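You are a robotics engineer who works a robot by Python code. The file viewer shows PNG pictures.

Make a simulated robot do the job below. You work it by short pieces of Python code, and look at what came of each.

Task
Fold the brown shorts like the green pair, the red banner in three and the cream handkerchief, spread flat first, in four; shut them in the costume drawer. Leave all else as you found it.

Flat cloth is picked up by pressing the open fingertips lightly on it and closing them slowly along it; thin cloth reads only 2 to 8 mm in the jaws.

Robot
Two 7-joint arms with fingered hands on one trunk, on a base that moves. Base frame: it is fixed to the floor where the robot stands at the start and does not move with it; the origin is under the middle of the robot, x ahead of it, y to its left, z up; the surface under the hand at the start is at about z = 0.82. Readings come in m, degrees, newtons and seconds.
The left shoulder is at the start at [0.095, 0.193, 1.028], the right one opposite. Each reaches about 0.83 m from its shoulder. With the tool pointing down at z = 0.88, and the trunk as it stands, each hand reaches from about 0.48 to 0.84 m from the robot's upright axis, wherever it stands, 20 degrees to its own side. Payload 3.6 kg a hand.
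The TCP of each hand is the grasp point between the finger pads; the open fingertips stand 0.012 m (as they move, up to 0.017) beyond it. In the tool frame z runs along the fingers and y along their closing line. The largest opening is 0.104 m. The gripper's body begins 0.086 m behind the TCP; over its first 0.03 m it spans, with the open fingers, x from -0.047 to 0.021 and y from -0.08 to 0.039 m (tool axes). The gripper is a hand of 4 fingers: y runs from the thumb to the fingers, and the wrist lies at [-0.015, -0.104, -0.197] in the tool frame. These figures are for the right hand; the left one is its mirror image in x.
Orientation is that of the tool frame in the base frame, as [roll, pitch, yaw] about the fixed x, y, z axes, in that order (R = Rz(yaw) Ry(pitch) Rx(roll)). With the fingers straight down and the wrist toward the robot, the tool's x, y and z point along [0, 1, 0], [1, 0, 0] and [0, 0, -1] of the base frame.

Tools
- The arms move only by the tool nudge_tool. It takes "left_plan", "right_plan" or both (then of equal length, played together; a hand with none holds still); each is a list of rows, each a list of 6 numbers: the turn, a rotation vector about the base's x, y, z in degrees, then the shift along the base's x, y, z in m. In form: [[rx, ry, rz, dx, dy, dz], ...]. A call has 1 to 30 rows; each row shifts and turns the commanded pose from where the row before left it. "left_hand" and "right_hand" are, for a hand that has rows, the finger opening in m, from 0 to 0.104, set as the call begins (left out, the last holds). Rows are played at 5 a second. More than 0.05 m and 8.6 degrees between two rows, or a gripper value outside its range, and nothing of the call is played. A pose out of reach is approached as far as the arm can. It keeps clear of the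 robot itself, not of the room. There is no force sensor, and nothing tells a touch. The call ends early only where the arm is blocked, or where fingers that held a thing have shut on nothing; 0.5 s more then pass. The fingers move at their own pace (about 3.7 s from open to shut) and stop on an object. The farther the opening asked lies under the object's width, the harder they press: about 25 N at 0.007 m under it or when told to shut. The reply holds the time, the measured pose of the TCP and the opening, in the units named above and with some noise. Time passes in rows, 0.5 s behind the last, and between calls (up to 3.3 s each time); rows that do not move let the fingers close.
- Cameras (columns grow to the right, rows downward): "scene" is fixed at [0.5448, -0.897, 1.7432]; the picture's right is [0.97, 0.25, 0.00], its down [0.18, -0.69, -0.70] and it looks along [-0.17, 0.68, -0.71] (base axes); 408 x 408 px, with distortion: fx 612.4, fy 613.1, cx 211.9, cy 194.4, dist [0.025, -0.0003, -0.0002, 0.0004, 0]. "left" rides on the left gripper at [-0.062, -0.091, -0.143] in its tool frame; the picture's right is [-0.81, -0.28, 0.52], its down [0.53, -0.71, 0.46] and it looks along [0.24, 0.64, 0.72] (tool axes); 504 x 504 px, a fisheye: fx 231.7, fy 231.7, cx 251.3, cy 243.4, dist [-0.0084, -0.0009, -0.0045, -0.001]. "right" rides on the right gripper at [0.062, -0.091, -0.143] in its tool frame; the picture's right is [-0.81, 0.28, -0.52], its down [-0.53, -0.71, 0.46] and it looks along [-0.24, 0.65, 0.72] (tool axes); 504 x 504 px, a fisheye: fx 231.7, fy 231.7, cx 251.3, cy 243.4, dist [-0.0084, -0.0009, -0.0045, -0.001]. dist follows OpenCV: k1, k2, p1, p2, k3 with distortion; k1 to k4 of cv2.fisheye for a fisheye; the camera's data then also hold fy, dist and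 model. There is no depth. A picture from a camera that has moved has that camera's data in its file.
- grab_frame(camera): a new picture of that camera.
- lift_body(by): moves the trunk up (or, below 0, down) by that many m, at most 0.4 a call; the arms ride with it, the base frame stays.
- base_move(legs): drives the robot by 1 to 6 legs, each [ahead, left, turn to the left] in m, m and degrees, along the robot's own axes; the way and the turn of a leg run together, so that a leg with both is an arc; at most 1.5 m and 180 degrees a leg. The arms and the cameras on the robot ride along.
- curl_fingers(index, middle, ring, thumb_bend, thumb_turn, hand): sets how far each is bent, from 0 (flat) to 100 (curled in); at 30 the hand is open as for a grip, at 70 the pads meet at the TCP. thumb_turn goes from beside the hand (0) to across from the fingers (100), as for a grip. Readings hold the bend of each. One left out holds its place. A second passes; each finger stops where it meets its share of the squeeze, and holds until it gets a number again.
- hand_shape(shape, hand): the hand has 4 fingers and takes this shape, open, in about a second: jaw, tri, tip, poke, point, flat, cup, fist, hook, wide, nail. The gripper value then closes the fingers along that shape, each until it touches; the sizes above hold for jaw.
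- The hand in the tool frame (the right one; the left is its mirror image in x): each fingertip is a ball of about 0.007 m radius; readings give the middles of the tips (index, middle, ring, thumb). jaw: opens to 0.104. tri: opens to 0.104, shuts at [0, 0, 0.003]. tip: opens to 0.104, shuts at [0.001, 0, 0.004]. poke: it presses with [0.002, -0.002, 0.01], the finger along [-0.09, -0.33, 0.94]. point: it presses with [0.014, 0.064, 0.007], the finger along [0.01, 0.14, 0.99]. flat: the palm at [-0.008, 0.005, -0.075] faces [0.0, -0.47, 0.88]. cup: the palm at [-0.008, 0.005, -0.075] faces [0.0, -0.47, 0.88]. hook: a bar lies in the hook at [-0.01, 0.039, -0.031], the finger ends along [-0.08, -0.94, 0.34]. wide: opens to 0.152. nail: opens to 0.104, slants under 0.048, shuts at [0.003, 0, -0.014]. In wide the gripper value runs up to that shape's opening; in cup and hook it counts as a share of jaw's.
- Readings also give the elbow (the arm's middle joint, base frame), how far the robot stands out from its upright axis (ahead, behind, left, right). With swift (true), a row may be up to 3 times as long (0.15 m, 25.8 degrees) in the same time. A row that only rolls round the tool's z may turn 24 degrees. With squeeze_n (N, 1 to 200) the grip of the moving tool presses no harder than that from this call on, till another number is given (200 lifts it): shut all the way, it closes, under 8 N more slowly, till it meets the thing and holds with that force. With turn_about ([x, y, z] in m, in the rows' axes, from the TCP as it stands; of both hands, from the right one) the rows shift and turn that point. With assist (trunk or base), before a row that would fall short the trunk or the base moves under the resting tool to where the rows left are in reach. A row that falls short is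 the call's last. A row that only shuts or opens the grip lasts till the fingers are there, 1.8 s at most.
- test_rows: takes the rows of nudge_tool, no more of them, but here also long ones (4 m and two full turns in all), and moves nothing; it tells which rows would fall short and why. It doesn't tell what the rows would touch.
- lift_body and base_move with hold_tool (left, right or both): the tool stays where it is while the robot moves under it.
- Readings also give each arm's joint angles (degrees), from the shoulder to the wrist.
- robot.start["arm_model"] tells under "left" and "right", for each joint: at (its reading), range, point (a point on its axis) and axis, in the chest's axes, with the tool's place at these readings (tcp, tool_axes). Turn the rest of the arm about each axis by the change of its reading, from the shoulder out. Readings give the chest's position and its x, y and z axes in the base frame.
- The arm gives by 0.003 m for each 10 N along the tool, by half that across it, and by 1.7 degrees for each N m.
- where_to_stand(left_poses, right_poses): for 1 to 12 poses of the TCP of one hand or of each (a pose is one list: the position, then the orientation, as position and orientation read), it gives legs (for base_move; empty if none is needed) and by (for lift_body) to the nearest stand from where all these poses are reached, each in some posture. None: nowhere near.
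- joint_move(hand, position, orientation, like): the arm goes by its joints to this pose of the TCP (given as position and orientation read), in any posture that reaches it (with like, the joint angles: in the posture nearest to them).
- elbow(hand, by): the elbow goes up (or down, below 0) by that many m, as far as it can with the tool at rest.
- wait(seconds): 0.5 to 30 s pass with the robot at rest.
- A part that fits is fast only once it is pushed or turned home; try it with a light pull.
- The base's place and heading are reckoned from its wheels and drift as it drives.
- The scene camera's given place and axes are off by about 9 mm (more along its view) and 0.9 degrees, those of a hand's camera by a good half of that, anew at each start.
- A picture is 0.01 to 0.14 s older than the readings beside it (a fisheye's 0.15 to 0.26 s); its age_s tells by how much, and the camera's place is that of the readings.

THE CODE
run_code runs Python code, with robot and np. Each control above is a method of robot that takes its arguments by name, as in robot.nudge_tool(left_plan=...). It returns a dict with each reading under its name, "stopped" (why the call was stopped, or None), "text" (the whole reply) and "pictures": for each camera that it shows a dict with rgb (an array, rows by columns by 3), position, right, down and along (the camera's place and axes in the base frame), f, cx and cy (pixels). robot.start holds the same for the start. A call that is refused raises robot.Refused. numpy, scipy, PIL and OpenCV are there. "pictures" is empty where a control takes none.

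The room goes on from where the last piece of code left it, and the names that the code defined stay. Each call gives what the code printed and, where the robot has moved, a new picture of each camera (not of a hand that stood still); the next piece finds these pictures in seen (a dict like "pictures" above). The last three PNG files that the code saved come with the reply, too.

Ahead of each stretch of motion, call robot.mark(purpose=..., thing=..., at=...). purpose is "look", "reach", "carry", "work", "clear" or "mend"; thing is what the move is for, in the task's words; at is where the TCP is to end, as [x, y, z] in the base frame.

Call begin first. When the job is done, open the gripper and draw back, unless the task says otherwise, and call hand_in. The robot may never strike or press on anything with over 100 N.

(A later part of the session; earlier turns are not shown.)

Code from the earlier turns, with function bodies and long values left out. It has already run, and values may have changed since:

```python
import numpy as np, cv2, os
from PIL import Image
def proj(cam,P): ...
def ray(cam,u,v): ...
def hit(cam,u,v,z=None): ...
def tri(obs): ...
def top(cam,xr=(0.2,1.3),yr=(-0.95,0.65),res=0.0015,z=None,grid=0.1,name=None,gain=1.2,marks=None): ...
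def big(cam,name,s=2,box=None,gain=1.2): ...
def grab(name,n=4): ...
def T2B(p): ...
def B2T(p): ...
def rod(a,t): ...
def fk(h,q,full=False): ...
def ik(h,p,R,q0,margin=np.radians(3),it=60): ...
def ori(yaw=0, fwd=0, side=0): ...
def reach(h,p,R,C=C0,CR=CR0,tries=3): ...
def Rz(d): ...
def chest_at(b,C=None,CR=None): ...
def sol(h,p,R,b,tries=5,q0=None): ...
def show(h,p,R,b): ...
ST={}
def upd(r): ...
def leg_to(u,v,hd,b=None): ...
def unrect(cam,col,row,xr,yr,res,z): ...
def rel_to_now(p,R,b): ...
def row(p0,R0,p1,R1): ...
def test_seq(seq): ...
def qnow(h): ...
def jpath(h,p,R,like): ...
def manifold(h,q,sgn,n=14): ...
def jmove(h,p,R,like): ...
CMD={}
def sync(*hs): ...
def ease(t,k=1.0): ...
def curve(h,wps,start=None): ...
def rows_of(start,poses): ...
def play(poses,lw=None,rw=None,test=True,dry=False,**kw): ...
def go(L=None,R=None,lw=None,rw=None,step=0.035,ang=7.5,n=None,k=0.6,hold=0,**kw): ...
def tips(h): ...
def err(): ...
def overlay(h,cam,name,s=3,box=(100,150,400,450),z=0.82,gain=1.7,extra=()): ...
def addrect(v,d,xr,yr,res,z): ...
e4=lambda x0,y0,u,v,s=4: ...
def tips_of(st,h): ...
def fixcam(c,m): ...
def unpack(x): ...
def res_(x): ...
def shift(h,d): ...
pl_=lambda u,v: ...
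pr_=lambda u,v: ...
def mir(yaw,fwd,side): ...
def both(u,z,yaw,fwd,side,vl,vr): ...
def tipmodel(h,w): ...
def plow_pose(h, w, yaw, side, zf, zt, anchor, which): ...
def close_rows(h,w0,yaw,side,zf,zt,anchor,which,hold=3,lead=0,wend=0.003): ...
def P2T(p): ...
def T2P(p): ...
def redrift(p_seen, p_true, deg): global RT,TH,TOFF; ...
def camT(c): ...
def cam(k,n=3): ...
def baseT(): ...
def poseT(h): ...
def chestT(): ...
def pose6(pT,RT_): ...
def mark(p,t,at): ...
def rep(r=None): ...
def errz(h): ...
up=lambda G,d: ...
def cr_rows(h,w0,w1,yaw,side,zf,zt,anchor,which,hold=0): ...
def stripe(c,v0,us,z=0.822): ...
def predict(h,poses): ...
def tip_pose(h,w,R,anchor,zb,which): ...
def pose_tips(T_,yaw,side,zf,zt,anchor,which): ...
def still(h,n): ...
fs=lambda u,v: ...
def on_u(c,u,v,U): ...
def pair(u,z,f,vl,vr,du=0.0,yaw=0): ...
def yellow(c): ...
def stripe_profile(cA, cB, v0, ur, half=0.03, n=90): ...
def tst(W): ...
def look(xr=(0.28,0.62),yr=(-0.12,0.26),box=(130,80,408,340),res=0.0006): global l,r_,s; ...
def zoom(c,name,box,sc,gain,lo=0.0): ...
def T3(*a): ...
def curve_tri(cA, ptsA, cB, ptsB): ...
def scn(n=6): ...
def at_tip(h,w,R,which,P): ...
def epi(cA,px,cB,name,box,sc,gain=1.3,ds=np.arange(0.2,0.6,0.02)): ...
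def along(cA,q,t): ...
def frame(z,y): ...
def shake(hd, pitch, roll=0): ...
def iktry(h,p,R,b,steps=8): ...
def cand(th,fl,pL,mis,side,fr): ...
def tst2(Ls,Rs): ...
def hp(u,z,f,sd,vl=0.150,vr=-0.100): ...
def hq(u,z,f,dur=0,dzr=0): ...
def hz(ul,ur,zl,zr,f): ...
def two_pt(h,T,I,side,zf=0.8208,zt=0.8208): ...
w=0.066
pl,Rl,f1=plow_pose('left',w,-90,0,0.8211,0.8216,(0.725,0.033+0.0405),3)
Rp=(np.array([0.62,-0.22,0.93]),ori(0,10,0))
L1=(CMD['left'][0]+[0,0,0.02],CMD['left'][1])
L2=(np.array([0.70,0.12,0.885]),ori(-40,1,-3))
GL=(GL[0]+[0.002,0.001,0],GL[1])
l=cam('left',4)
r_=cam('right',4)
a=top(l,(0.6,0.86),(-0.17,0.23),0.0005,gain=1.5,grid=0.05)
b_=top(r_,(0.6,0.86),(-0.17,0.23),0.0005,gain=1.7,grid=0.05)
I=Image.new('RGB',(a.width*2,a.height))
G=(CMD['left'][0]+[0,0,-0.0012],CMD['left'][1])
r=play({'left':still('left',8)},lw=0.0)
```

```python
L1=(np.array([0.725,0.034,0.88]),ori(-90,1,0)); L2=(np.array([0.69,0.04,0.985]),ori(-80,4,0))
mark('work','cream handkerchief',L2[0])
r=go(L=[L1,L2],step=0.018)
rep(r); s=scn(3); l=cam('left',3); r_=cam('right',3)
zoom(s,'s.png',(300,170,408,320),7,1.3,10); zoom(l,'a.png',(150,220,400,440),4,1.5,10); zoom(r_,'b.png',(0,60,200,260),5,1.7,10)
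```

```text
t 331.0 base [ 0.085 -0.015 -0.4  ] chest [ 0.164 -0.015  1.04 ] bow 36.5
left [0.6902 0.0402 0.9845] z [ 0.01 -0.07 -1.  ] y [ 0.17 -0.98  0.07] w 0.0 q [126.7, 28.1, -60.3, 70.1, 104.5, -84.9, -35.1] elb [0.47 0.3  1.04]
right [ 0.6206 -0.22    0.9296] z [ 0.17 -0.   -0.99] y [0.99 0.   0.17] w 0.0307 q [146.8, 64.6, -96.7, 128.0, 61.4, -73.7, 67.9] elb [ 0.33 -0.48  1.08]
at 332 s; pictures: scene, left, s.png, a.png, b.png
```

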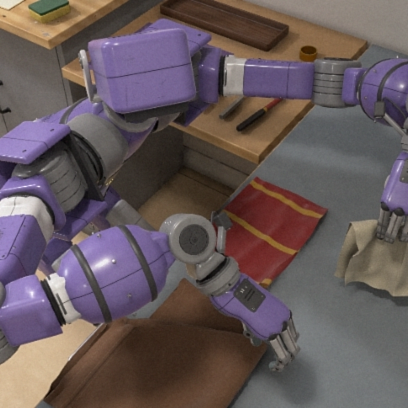

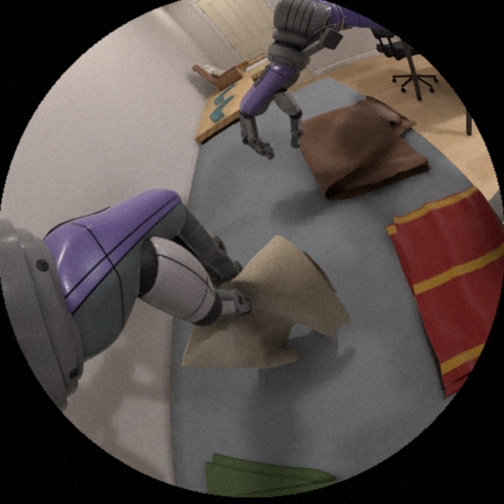

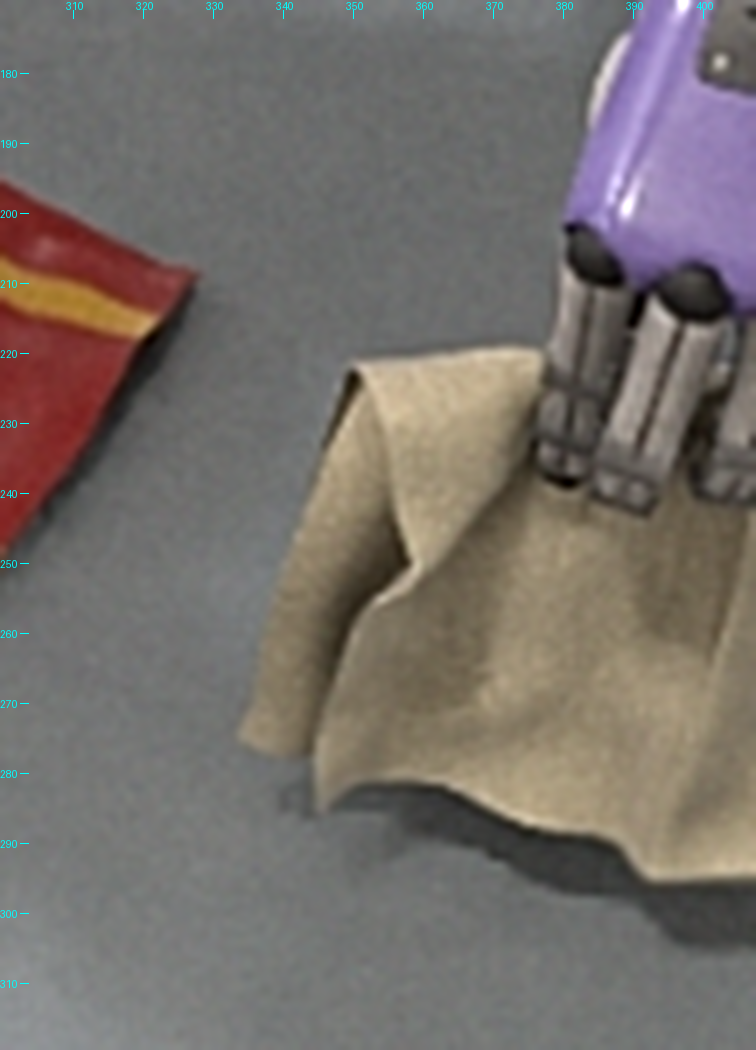

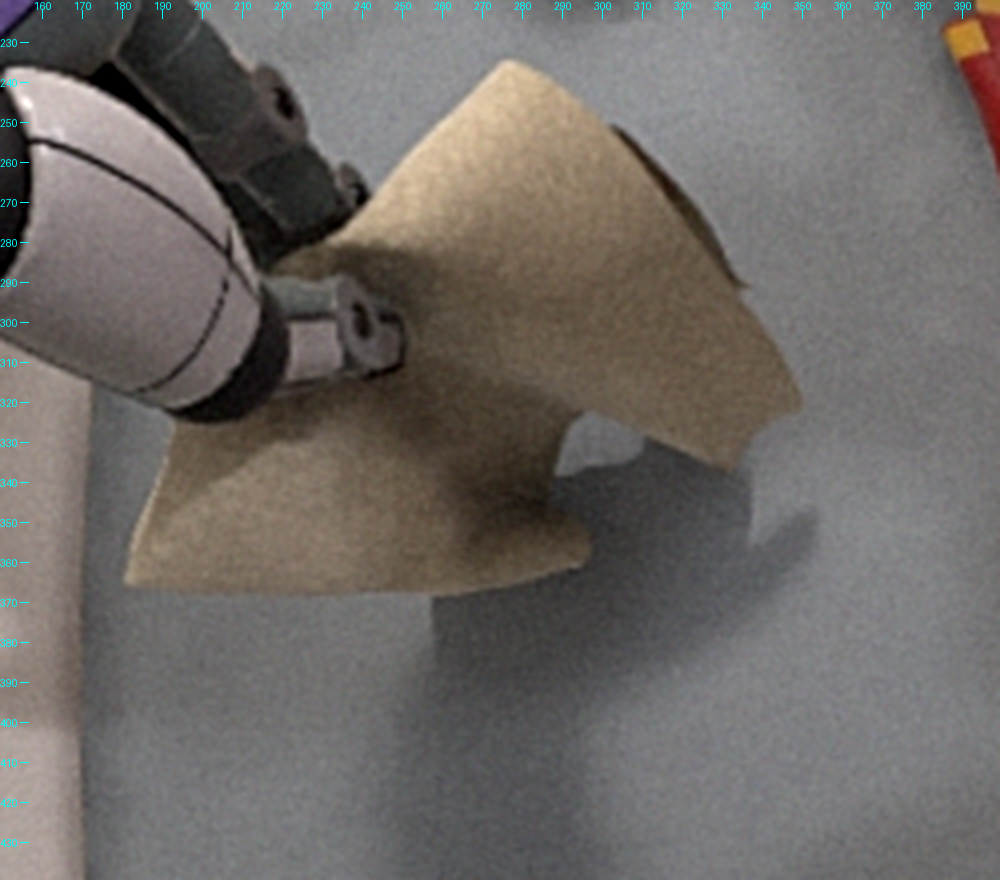

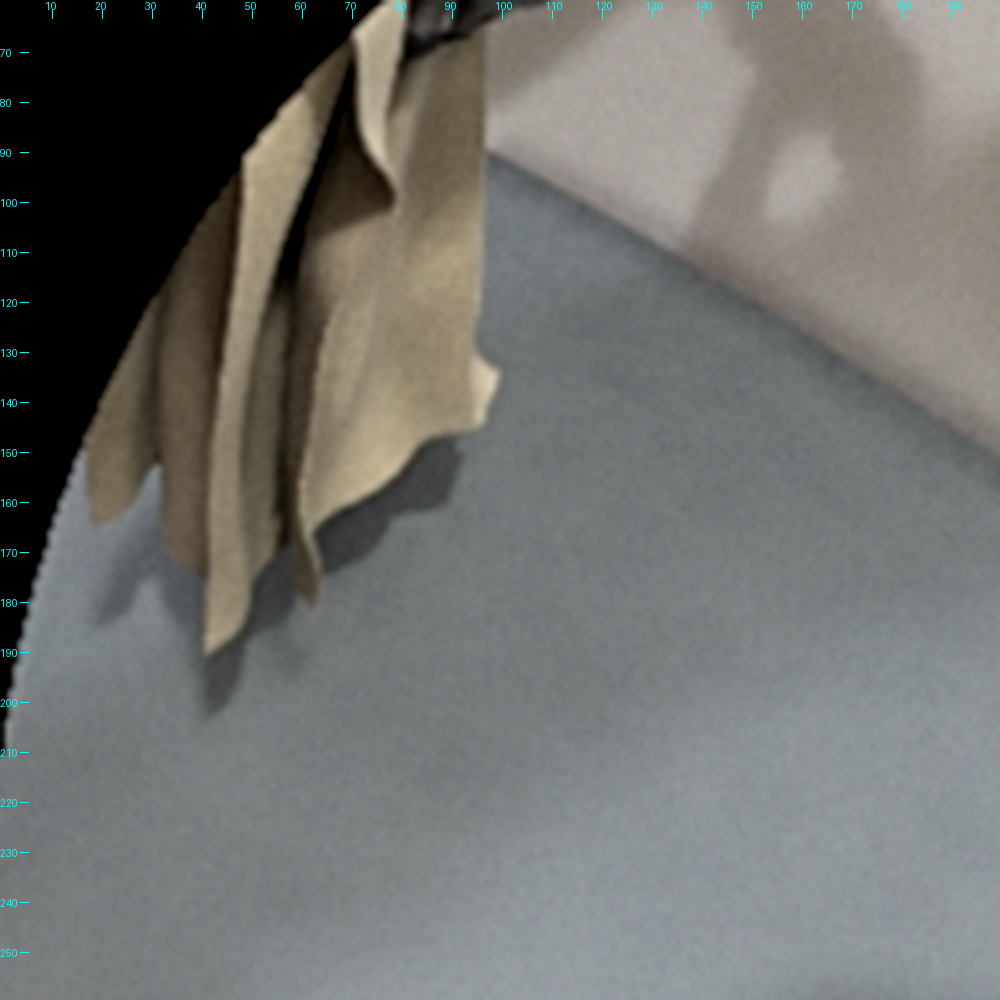

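```python
a=top(s,(-1.3,0.5),(-1.3,1.3),0.004,z=0.0,grid=0.2); b_=top(l,(-1.3,0.5),(-2.2,0.4),0.004,z=0.0,grid=0.2,gain=1.5)
I=Image.new('RGB',(a.width*2,a.height)); I.paste(a,(0,0)); I.paste(b_,(a.width,0)); I.save('t2.png')
zoom(l,'a.png',(300,0,504,220),5,1.5,10)
print([np.round(hit(s,*q,0.82),2) for q in((50,48),(0,35),(75,25))],[np.round(hit(s,*q,0.0),2) for q in((0,200),(0,300),(0,407))])
print(ST['stands out'])
```

```text
[array([-0.37,  0.3 ,  0.82]), array([-0.54,  0.27,  0.82]), array([-0.4 ,  0.43,  0.82])] [array([-0.81,  0.26,  0.  ]), array([-0.45, -0.07,  0.  ]), array([-0.16, -0.33,  0.  ])]
[0.66, 0.29, 0.4, 0.53]
at 332 s; pictures: t2.png, a.png
```

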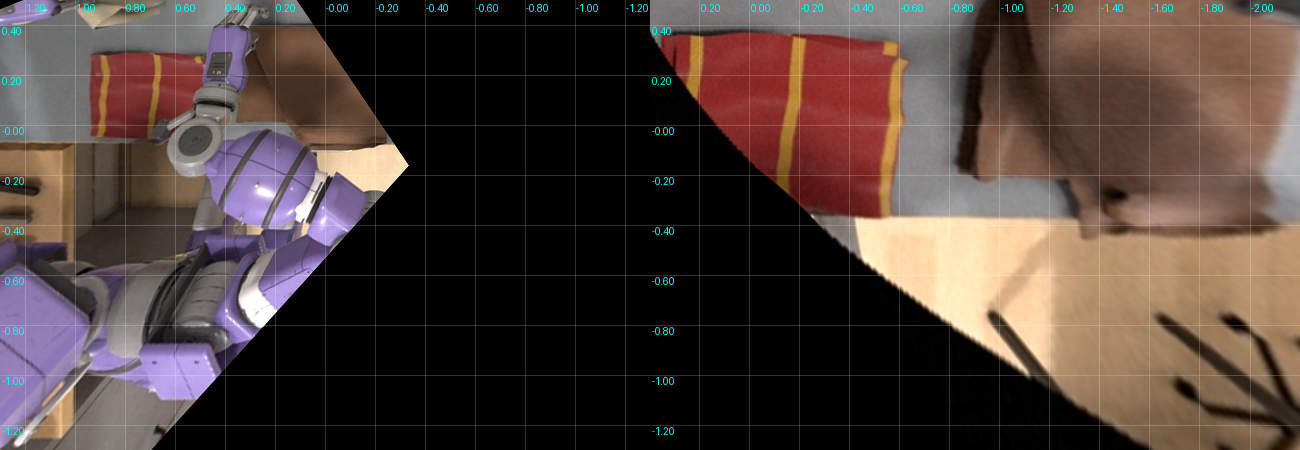

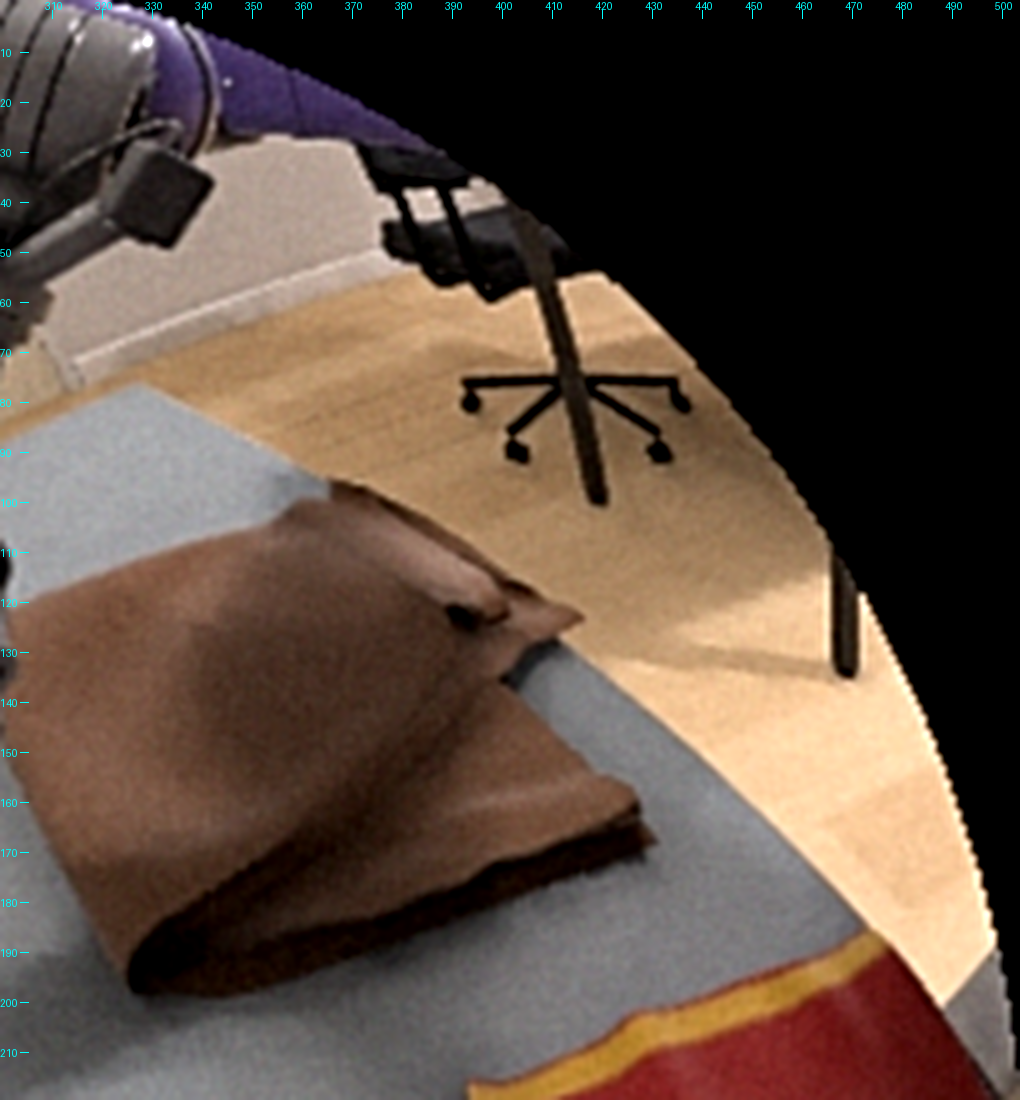

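```python
b0=(0,0,0)
for z in(0.73,):
  for f in(0,20,45,60):
    out=[]
    for d in(0.70,0.60,0.50,0.45,0.40,0.35,0.30):
        seq=[(b0,([0.58,0.12,0.93],ori(0,5,0)),([0.58,-0.12,0.93],ori(0,5,0))),(b0,([0.58,0.12,z+0.05],ori(0,f,0)),([0.58,-0.12,z+0.05],ori(0,f,0))),(b0,([d,0.12,z],ori(0,f,0)),([d,-0.12,z],ori(0,f,0)))]
        t=test_seq(seq).split('\nleft finger')[0]; out.append((d,'ok' if t.startswith('every') else t[t.find('(')+1:][:60]))
    print(z,f,out)
```

```text
0.73 0 [(0.7, 'ok'), (0.6, 'ok'), (0.5, 'ok'), (0.45, 'ok'), (0.4, 'row 3: joint 4 at its end (1 is at the shoulder); short by 0'), (0.35, 'row 3: joint 4 at its end (1 is at the shoulder); short by 0'), (0.3, 'row 3: joint 4 at its end (1 is at the shoulder); short by 0')]
0.73 20 [(0.7, 'ok'), (0.6, 'ok'), (0.5, 'ok'), (0.45, 'ok'), (0.4, 'row 3: joint 4 at its end (1 is at the shoulder); short by 0'), (0.35, 'row 3: joint 4 at its end (1 is at the shoulder); short by 0'), (0.3, 'row 3: joint 4 at its end (1 is at the shoulder); short by 0')]
0.73 45 [(0.7, 'ok'), (0.6, 'ok'), (0.5, 'ok'), (0.45, 'ok'), (0.4, 'ok'), (0.35, 'ok'), (0.3, 'row 3: joint 4 at its end (1 is at the shoulder); short by 0')]
0.73 60 [(0.7, 'ok'), (0.6, 'ok'), (0.5, 'ok'), (0.45, 'ok'), (0.4, 'ok'), (0.35, 'ok'), (0.3, 'ok')]
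at 332 s; pictures: scene
```

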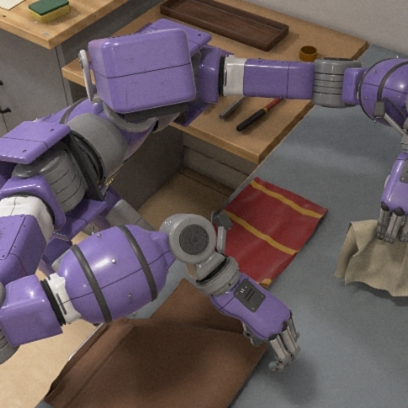

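```python
mark('reach','costume drawer',[0.205,-0.375,0.93])
l1=leg_to(-0.17,-0.04,0); l2=leg_to(-0.33,-0.17,0,b=np.array([-0.17,-0.04,0.0]))
r=upd(robot.base_move(legs=[l1,l2])); sync(); rep(r)
s=scn(4); l=cam('left',3); r_=cam('right',4)
big(s,'s.png',2.4); big(r_,'b.png',2.2,gain=1.6); big(l,'a.png',2,gain=1.4)
```

```text
t 335.2 base [-0.328 -0.174 -0.1  ] chest [-0.251 -0.173  1.04 ] bow 36.5
left [ 0.2756 -0.1178  0.985 ] z [ 0.01 -0.07 -1.  ] y [ 0.17 -0.98  0.07] w 0.0 q [126.7, 28.1, -60.2, 70.1, 104.5, -84.9, -35.1] elb [0.05 0.14 1.04]
right [ 0.2062 -0.3781  0.9298] z [ 0.17 -0.   -0.99] y [0.99 0.   0.17] w 0.0307 q [146.8, 64.6, -96.7, 128.0, 61.4, -73.7, 67.9] elb [-0.08 -0.64  1.08]
at 337 s; pictures: scene, right, left, s.png, b.png, a.png
```

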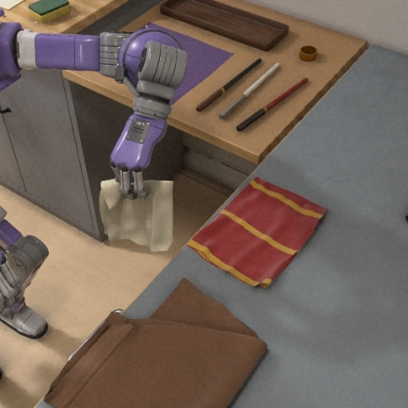

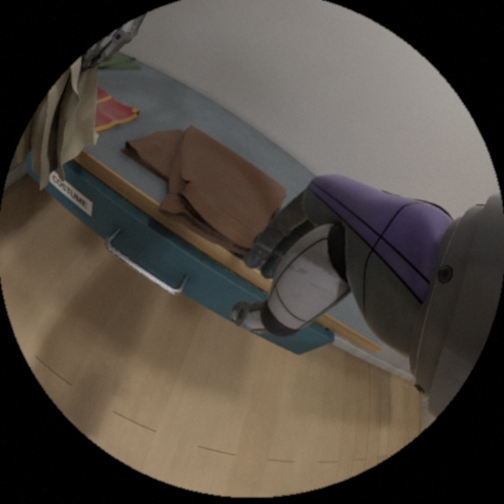

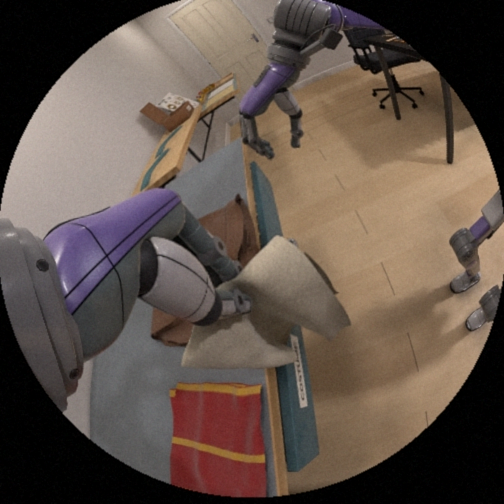

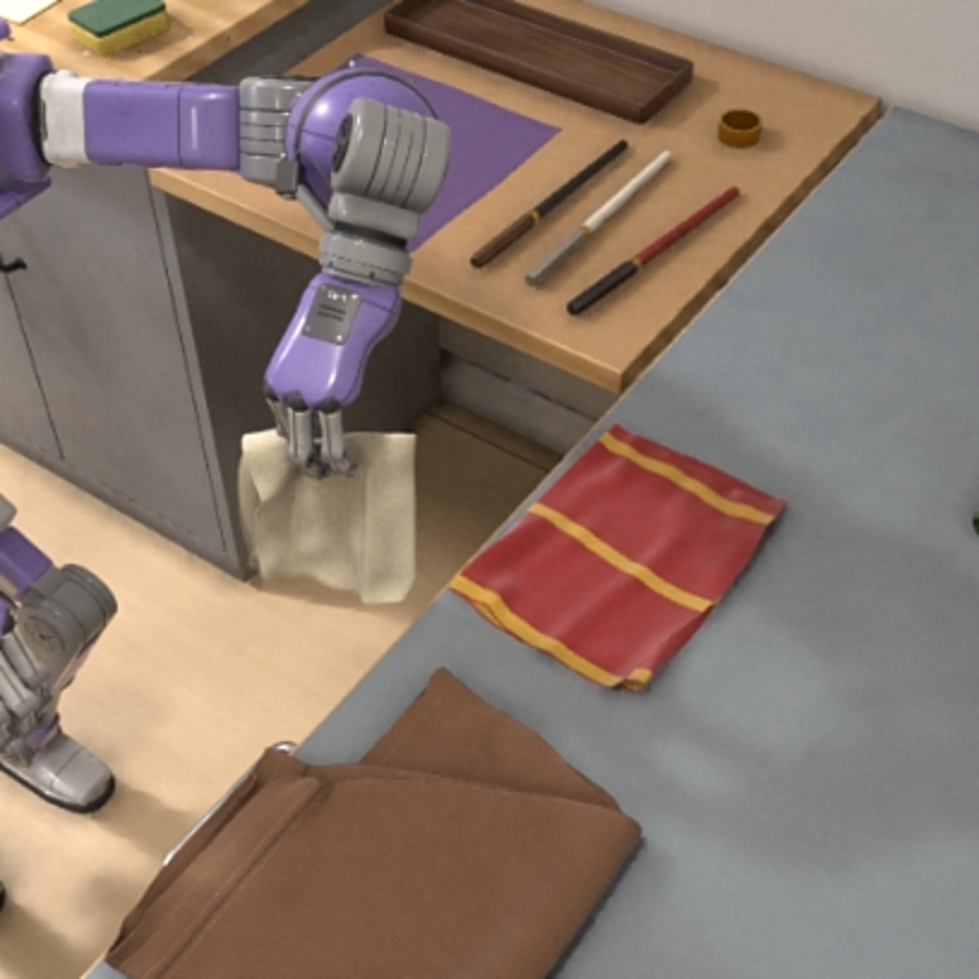

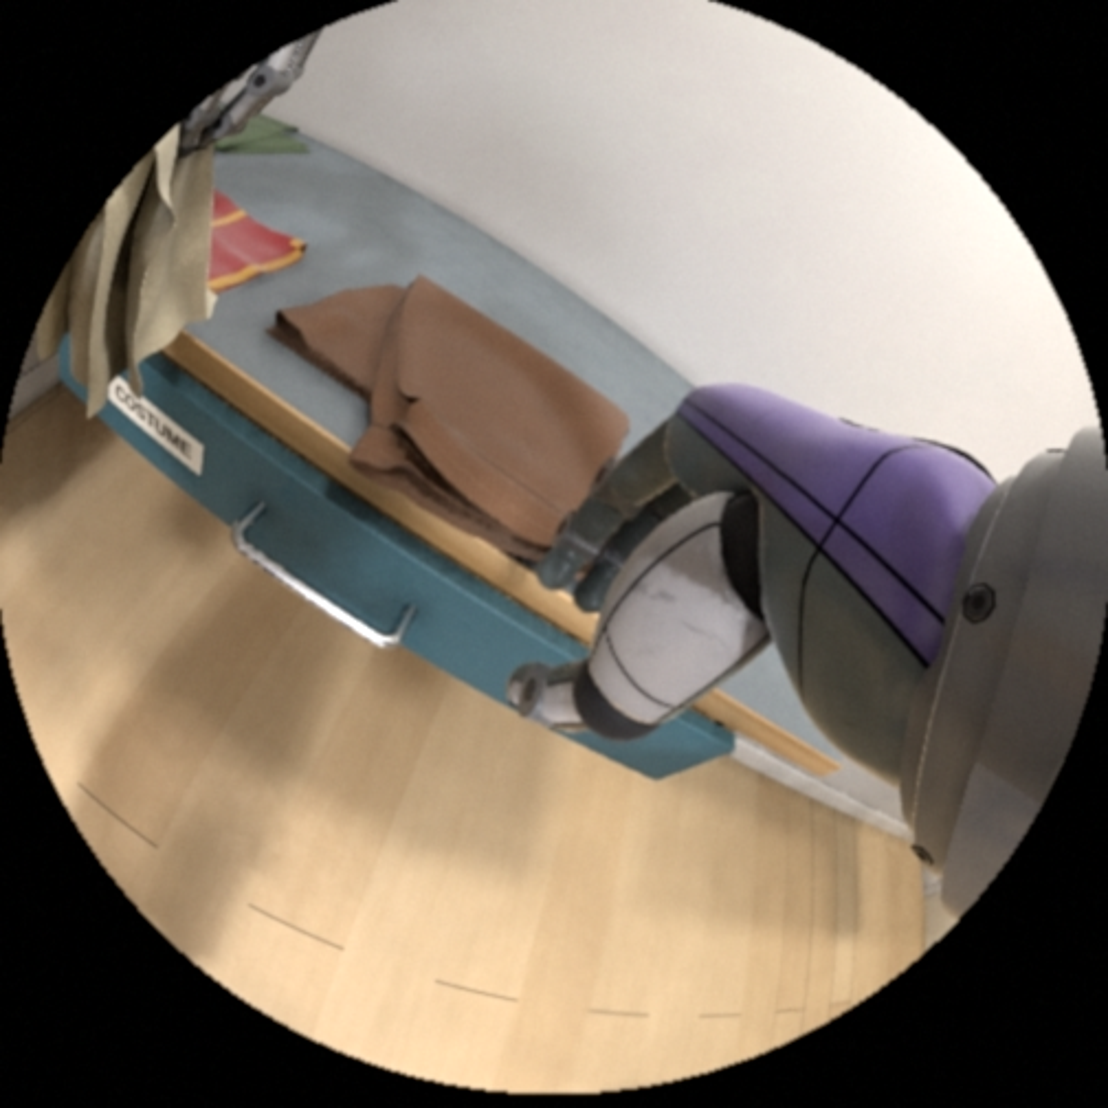

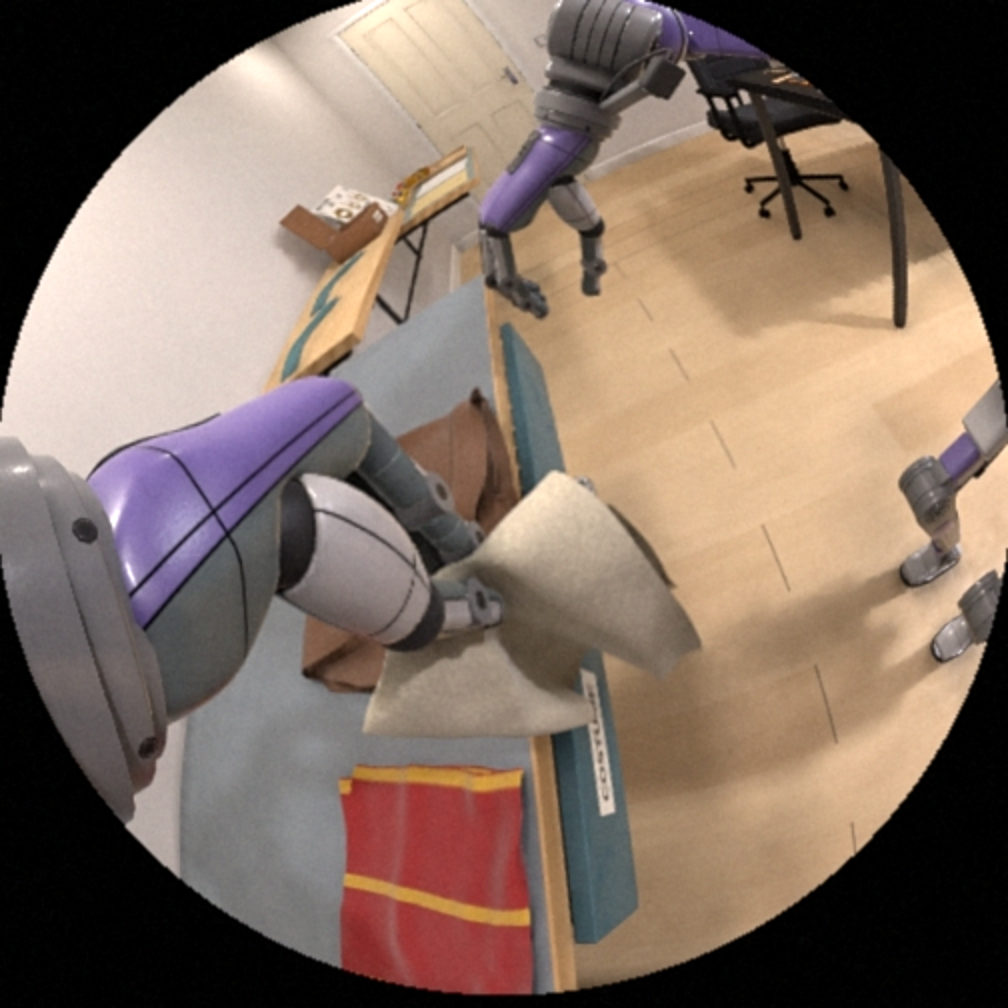

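```python
rA=r_
for q in((238,532),(390,642),(312,592)): print([np.round(hit(r_,q[0]/2.2-0.3,q[1]/2.2-0.3,z),3) for z in(0.72,0.73,0.74)])
print('edge R',[np.round(hit(r_,q[0]/2.2-0.3,q[1]/2.2-0.3,0.821),3) for q in((186,334),(330,432),(590,615),(716,688),(839,767))])
print('edge L',[np.round(hit(l,q[0]/2-0.25,q[1]/2-0.25,0.821),3) for q in((483,280),(496,400),(531,745),(556,985))])
print('drawer top',[np.round(hit(r_,q[0]/2.2-0.3,q[1]/2.2-0.3,0.778),3) for q in((722,722),(735,738))],[np.round(hit(l,q[0]/2-0.25,q[1]/2-0.25,0.778),3) for q in((575,942),(594,943),(503,322),(512,323))])
print(T3((r_,722/2.2-0.3,722/2.2-0.3),(l,503/2,322/2)))
overlay('left',s,'s.png',s=6,box=(80,130,200,260),z=None,gain=1.3)
zoom(r_,'b.png',(90,215,210,310),8,1.6,10)
```

```text
[array([ 0.299, -0.207,  0.72 ]), array([ 0.293, -0.21 ,  0.73 ]), array([ 0.287, -0.214,  0.74 ])]
[array([ 0.291, -0.35 ,  0.72 ]), array([ 0.285, -0.349,  0.73 ]), array([ 0.279, -0.348,  0.74 ])]
[array([ 0.292, -0.281,  0.72 ]), array([ 0.286, -0.282,  0.73 ]), array([ 0.28 , -0.284,  0.74 ])]
edge R [array([ 0.339, -0.099,  0.821]), array([ 0.339, -0.24 ,  0.821]), array([ 0.326, -0.453,  0.821]), array([ 0.329, -0.581,  0.821]), array([ 0.318, -0.78 ,  0.821])]
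edge L [array([ 0.324, -0.752,  0.821]), array([ 0.333, -0.435,  0.821]), array([ 0.344, -0.077,  0.821]), array([0.349, 0.114, 0.821])]
drawer top [array([ 0.338, -0.639,  0.778]), array([ 0.328, -0.658,  0.778])] [array([0.352, 0.091, 0.778]), array([0.337, 0.092, 0.778]), array([ 0.322, -0.665,  0.778]), array([ 0.309, -0.648,  0.778])]
(array([ 0.3095, -0.6025,  0.8099]), array([0.0007, 0.0007]))
at 337 s; pictures: s.png, b.png
```

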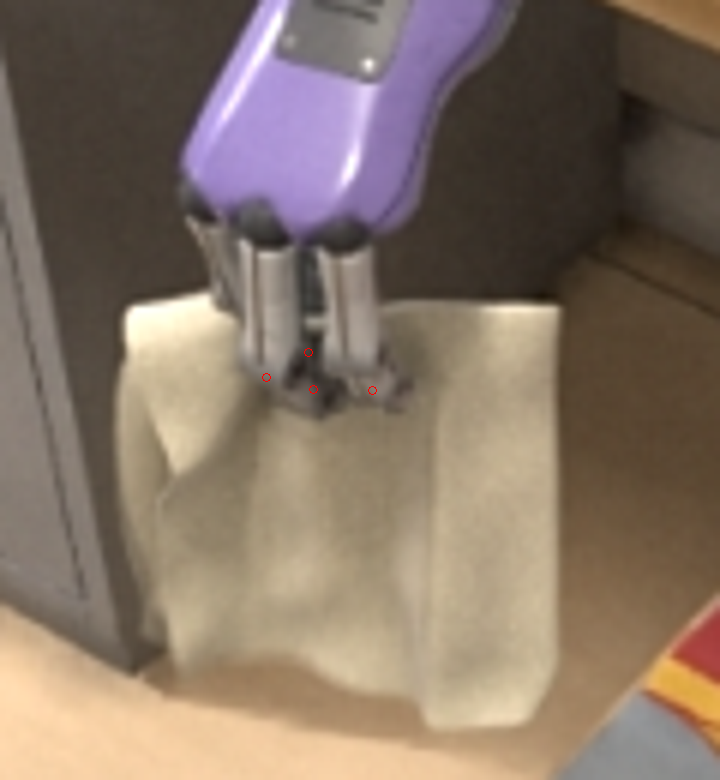

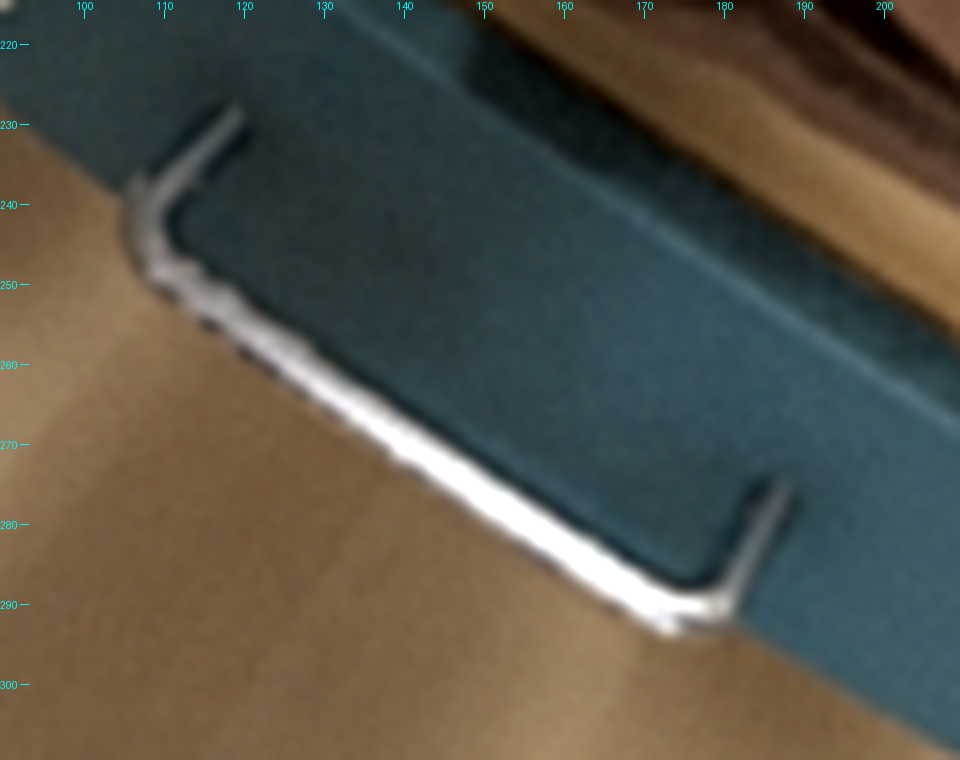

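```python
redrift((0.338,-0.28),(0.335,-0.28),-1.8); SOFF=np.array([0.,0.]); sync()
r_=cam('right',3); l=cam('left',2); rA=r_
print([np.round(hit(r_,q[0],q[1],0.73),3) for q in((108,243),(142,269),(178,291.5))],[np.round(hit(l,q[0]/2-0.25,q[1]/2-0.25,0.821),3) for q in((483,280),(496,400),(531,745),(556,985))])
Hd=np.array([0.283,-0.272,0.73]); RH=ori(0,62,0)
pre=(Hd-0.07*RH[:,2],RH)
print(np.round(pre[0],3),predict('right',[pre,(Hd,RH)]))
seq=[pre,(Hd,RH),(Hd-[0.15,0,0],RH),(Hd-[0.3,0,0],RH),(Hd-[0.36,0,0],RH)]
print(robot.test_rows(right_plan=rows_of(CMD['right'],seq))['text'][:300])
mark('reach','costume drawer',Hd)
r=go(R=[([0.20,-0.31,0.83],ori(0,38,0)),pre],rw=0.045,step=0.03)
if r is not None:
    rep(r); r_=cam('right',4); overlay('right',r_,'b.png',s=3.5,box=(100,170,400,440),z=None,gain=1.7,extra=[[0.283,-0.21,0.73],[0.283,-0.28,0.73],[0.283,-0.35,0.73]])
```

```text
[array([ 0.286, -0.214,  0.73 ]), array([ 0.284, -0.285,  0.73 ]), array([ 0.285, -0.352,  0.73 ])] [array([ 0.337, -0.753,  0.821]), array([ 0.335, -0.435,  0.821]), array([ 0.335, -0.077,  0.821]), array([0.334, 0.115, 0.821])]
[ 0.221 -0.272  0.763] (np.float64(0.68), np.float64(0.835), array([ 101.,   32., -116.,  100.,  -44.,  -90.,  122.]))
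every row is in reach
right fingertips at the last pose, as now bent (base frame): [[-0.146, -0.214, 0.748], [-0.152, -0.23, 0.748], [-0.162, -0.245, 0.75], [-0.168, -0.211, 0.708]]
t 340.1 base [-0.334 -0.195  1.7  ] chest [-0.257 -0.192  1.04 ] bow 36.5
left [ 0.2675 -0.12    0.9846] z [ 0.01 -0.07 -1.  ] y [ 0.2  -0.98  0.07] w 0.0 q [126.7, 28.1, -60.2, 70.1, 104.5, -84.9, -35.1] elb [0.04 0.13 1.04]
right [ 0.2222 -0.2723  0.7634] z [ 0.88  0.   -0.47] y [ 0.47 -0.    0.88] w 0.0446 q [100.6, 36.8, -116.5, 116.6, -46.8, -98.8, 113.6] elb [ 0.   -0.54  0.9 ]
at 340 s; pictures: scene, right, b.png
```

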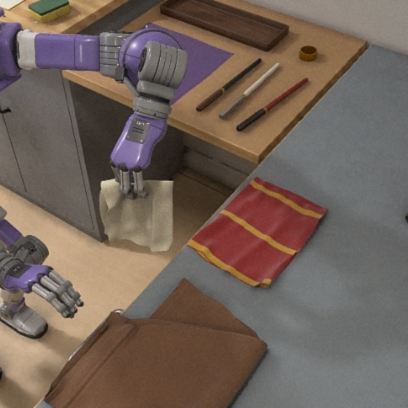

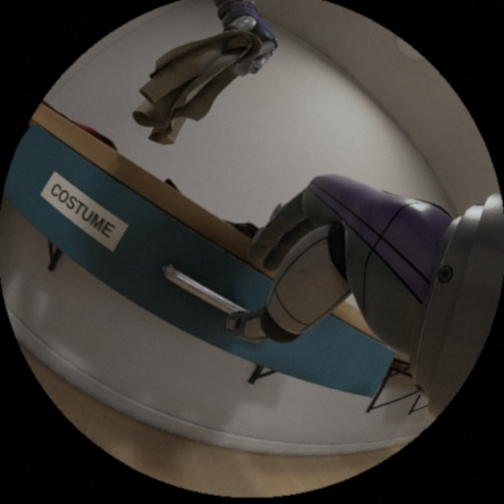

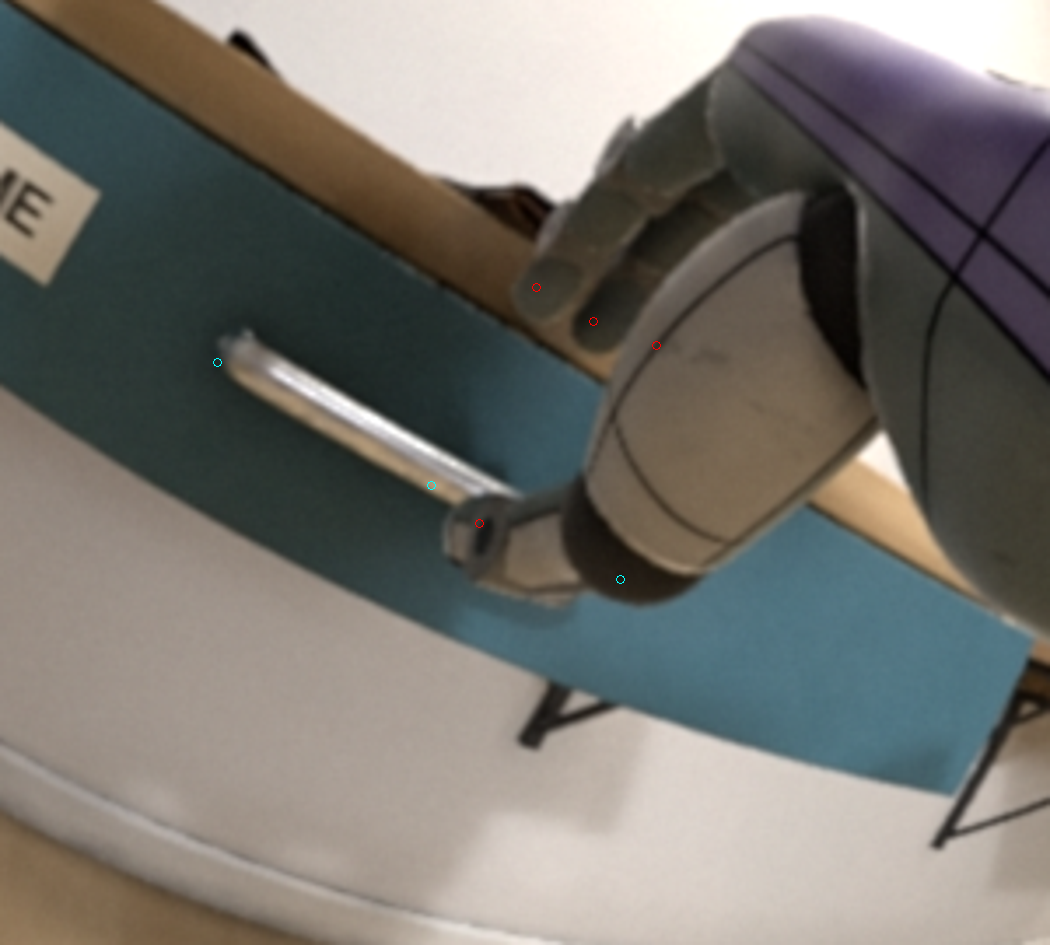

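```python
print(Hd, RH)
print(poseT('right'), poseT('left'), baseT())
```

```text
[ 0.283 -0.272  0.73 ] [[ 0.          0.46947156  0.88294759]
 [ 1.          0.          0.        ]
 [ 0.          0.88294759 -0.46947156]]
(array([ 0.22220772, -0.27229469,  0.7634    ]), array([[-0.00174532,  0.47101654,  0.88212265],
       [ 0.99999238, -0.00225712,  0.00318374],
       [ 0.00349065,  0.88212149, -0.47100901]])) (array([ 0.26745217, -0.11995186,  0.9846    ]), array([[ 0.97886739,  0.2039727 ,  0.01462095],
       [ 0.20449605, -0.97636225, -0.06998652],
       [ 0.        ,  0.07149744, -0.99744078]])) [-0.33432336 -0.19531029  1.7       ]
at 340 s; pictures: none, as the robot has not moved
```

```python
s=cam('scene',4); r_=cam('right',3); l=cam('left',3)
big(s,'s.png',2.5,box=(0,0,408,408))
ex=[np.array([0.283,v,0.736]) for v in (-0.352,-0.283,-0.214)]
overlay('right',r_,'r.png',s=2,box=(0,0,504,504),z=None,extra=ex)
big(l,'l.png',2,box=(0,0,504,504))
print(tips('right'))
```

```text
[[ 0.23911372 -0.26584765  0.78703795]
 [ 0.2401442  -0.28314786  0.78757708]
 [ 0.23761637 -0.3000629   0.79058401]
 [ 0.20997491 -0.27161459  0.73433755]]
at 340 s; pictures: s.png, r.png, l.png
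```

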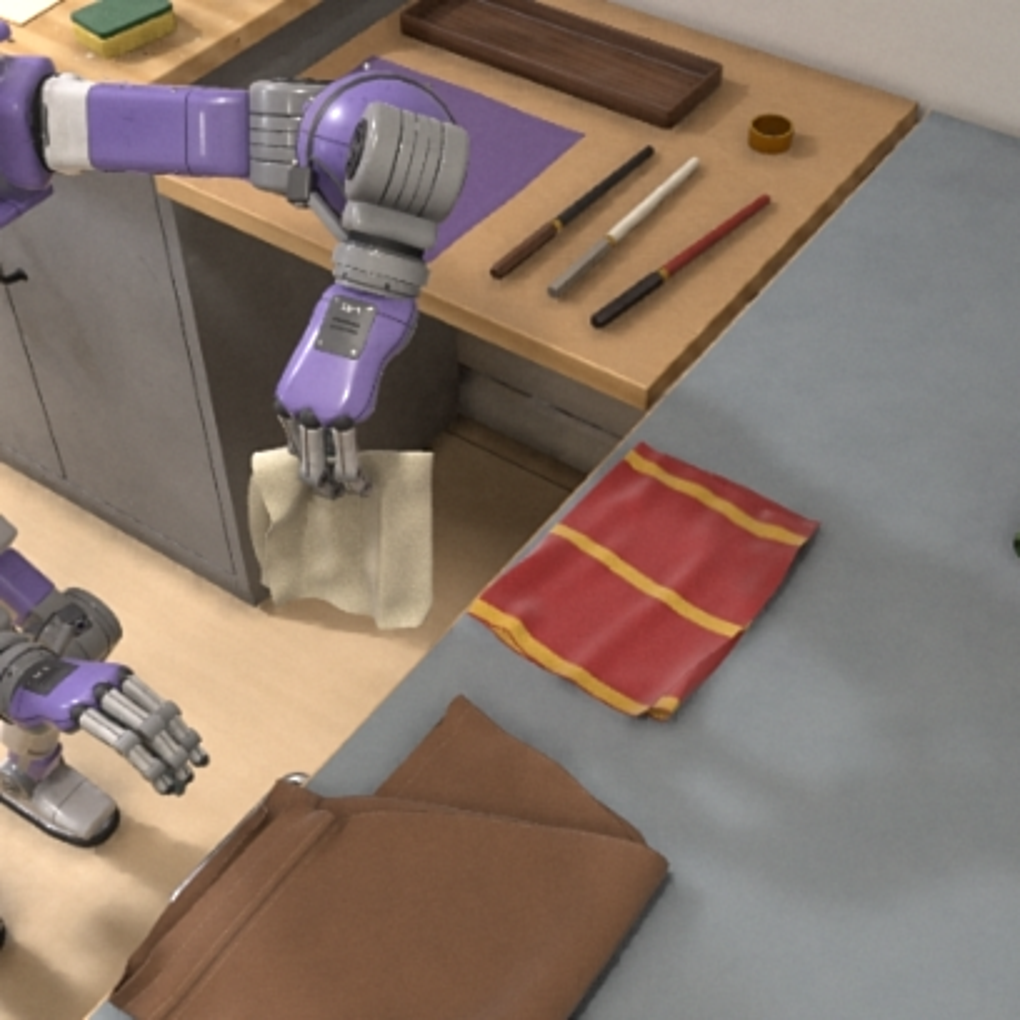

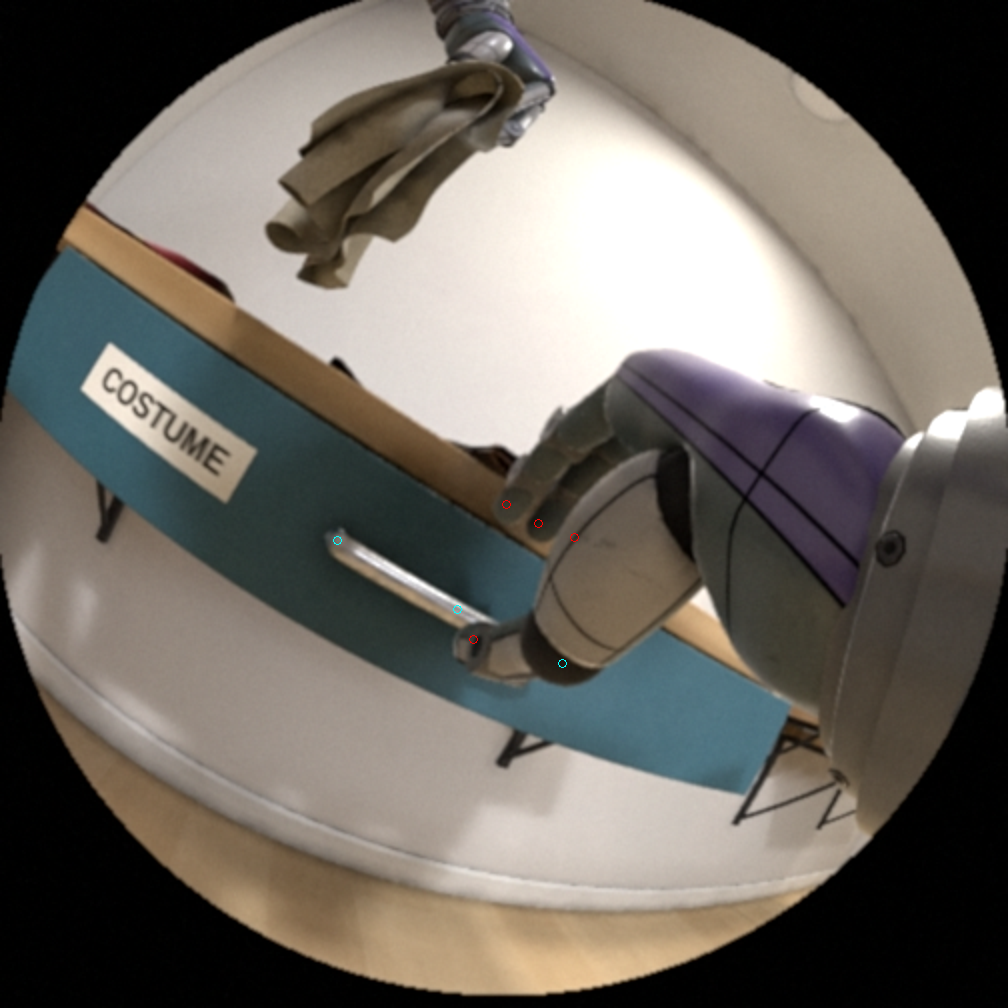

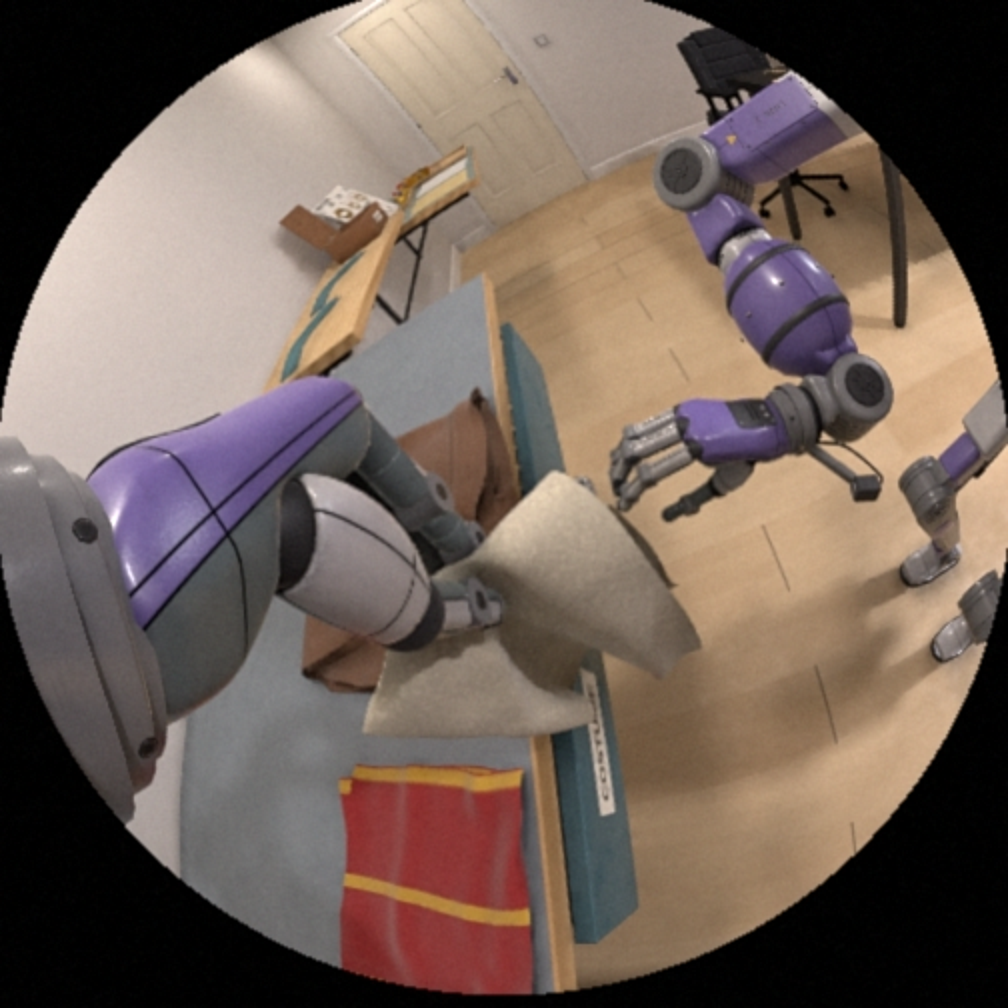

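```python
s=scn(4)
print(T3((s,118,311),(r_,337/2,541/2)))
Hd=np.array([0.287,-0.275,0.734])
mark('reach','costume drawer handle',Hd)
r=go(R=[(Hd,RH)],step=0.02,hold=1)
err()
r_=cam('right',3); l=cam('left',3)
overlay('right',r_,'r.png',s=4,box=(150,180,400,400),z=None,extra=ex)
```

```text
(array([ 0.2846, -0.2108,  0.7372]), array([0.0042, 0.0042]))
left err [-0.  -0.2 -0.3] rot [-0.  -0.  -0.1] w 0.0 bend [69.0, 71.0, 71.0, 70.0, 100.0] tipz [0.9731 0.9736 0.9766 0.9739]
right err [0.6 0.1 0.4] rot [0.2 0.1 0.1] w 0.0446 bend [53.0, 53.0, 52.0, 53.0, 100.0] tipz [0.751  0.7516 0.7546 0.6983]
at 341 s; pictures: scene, right, r.png
```

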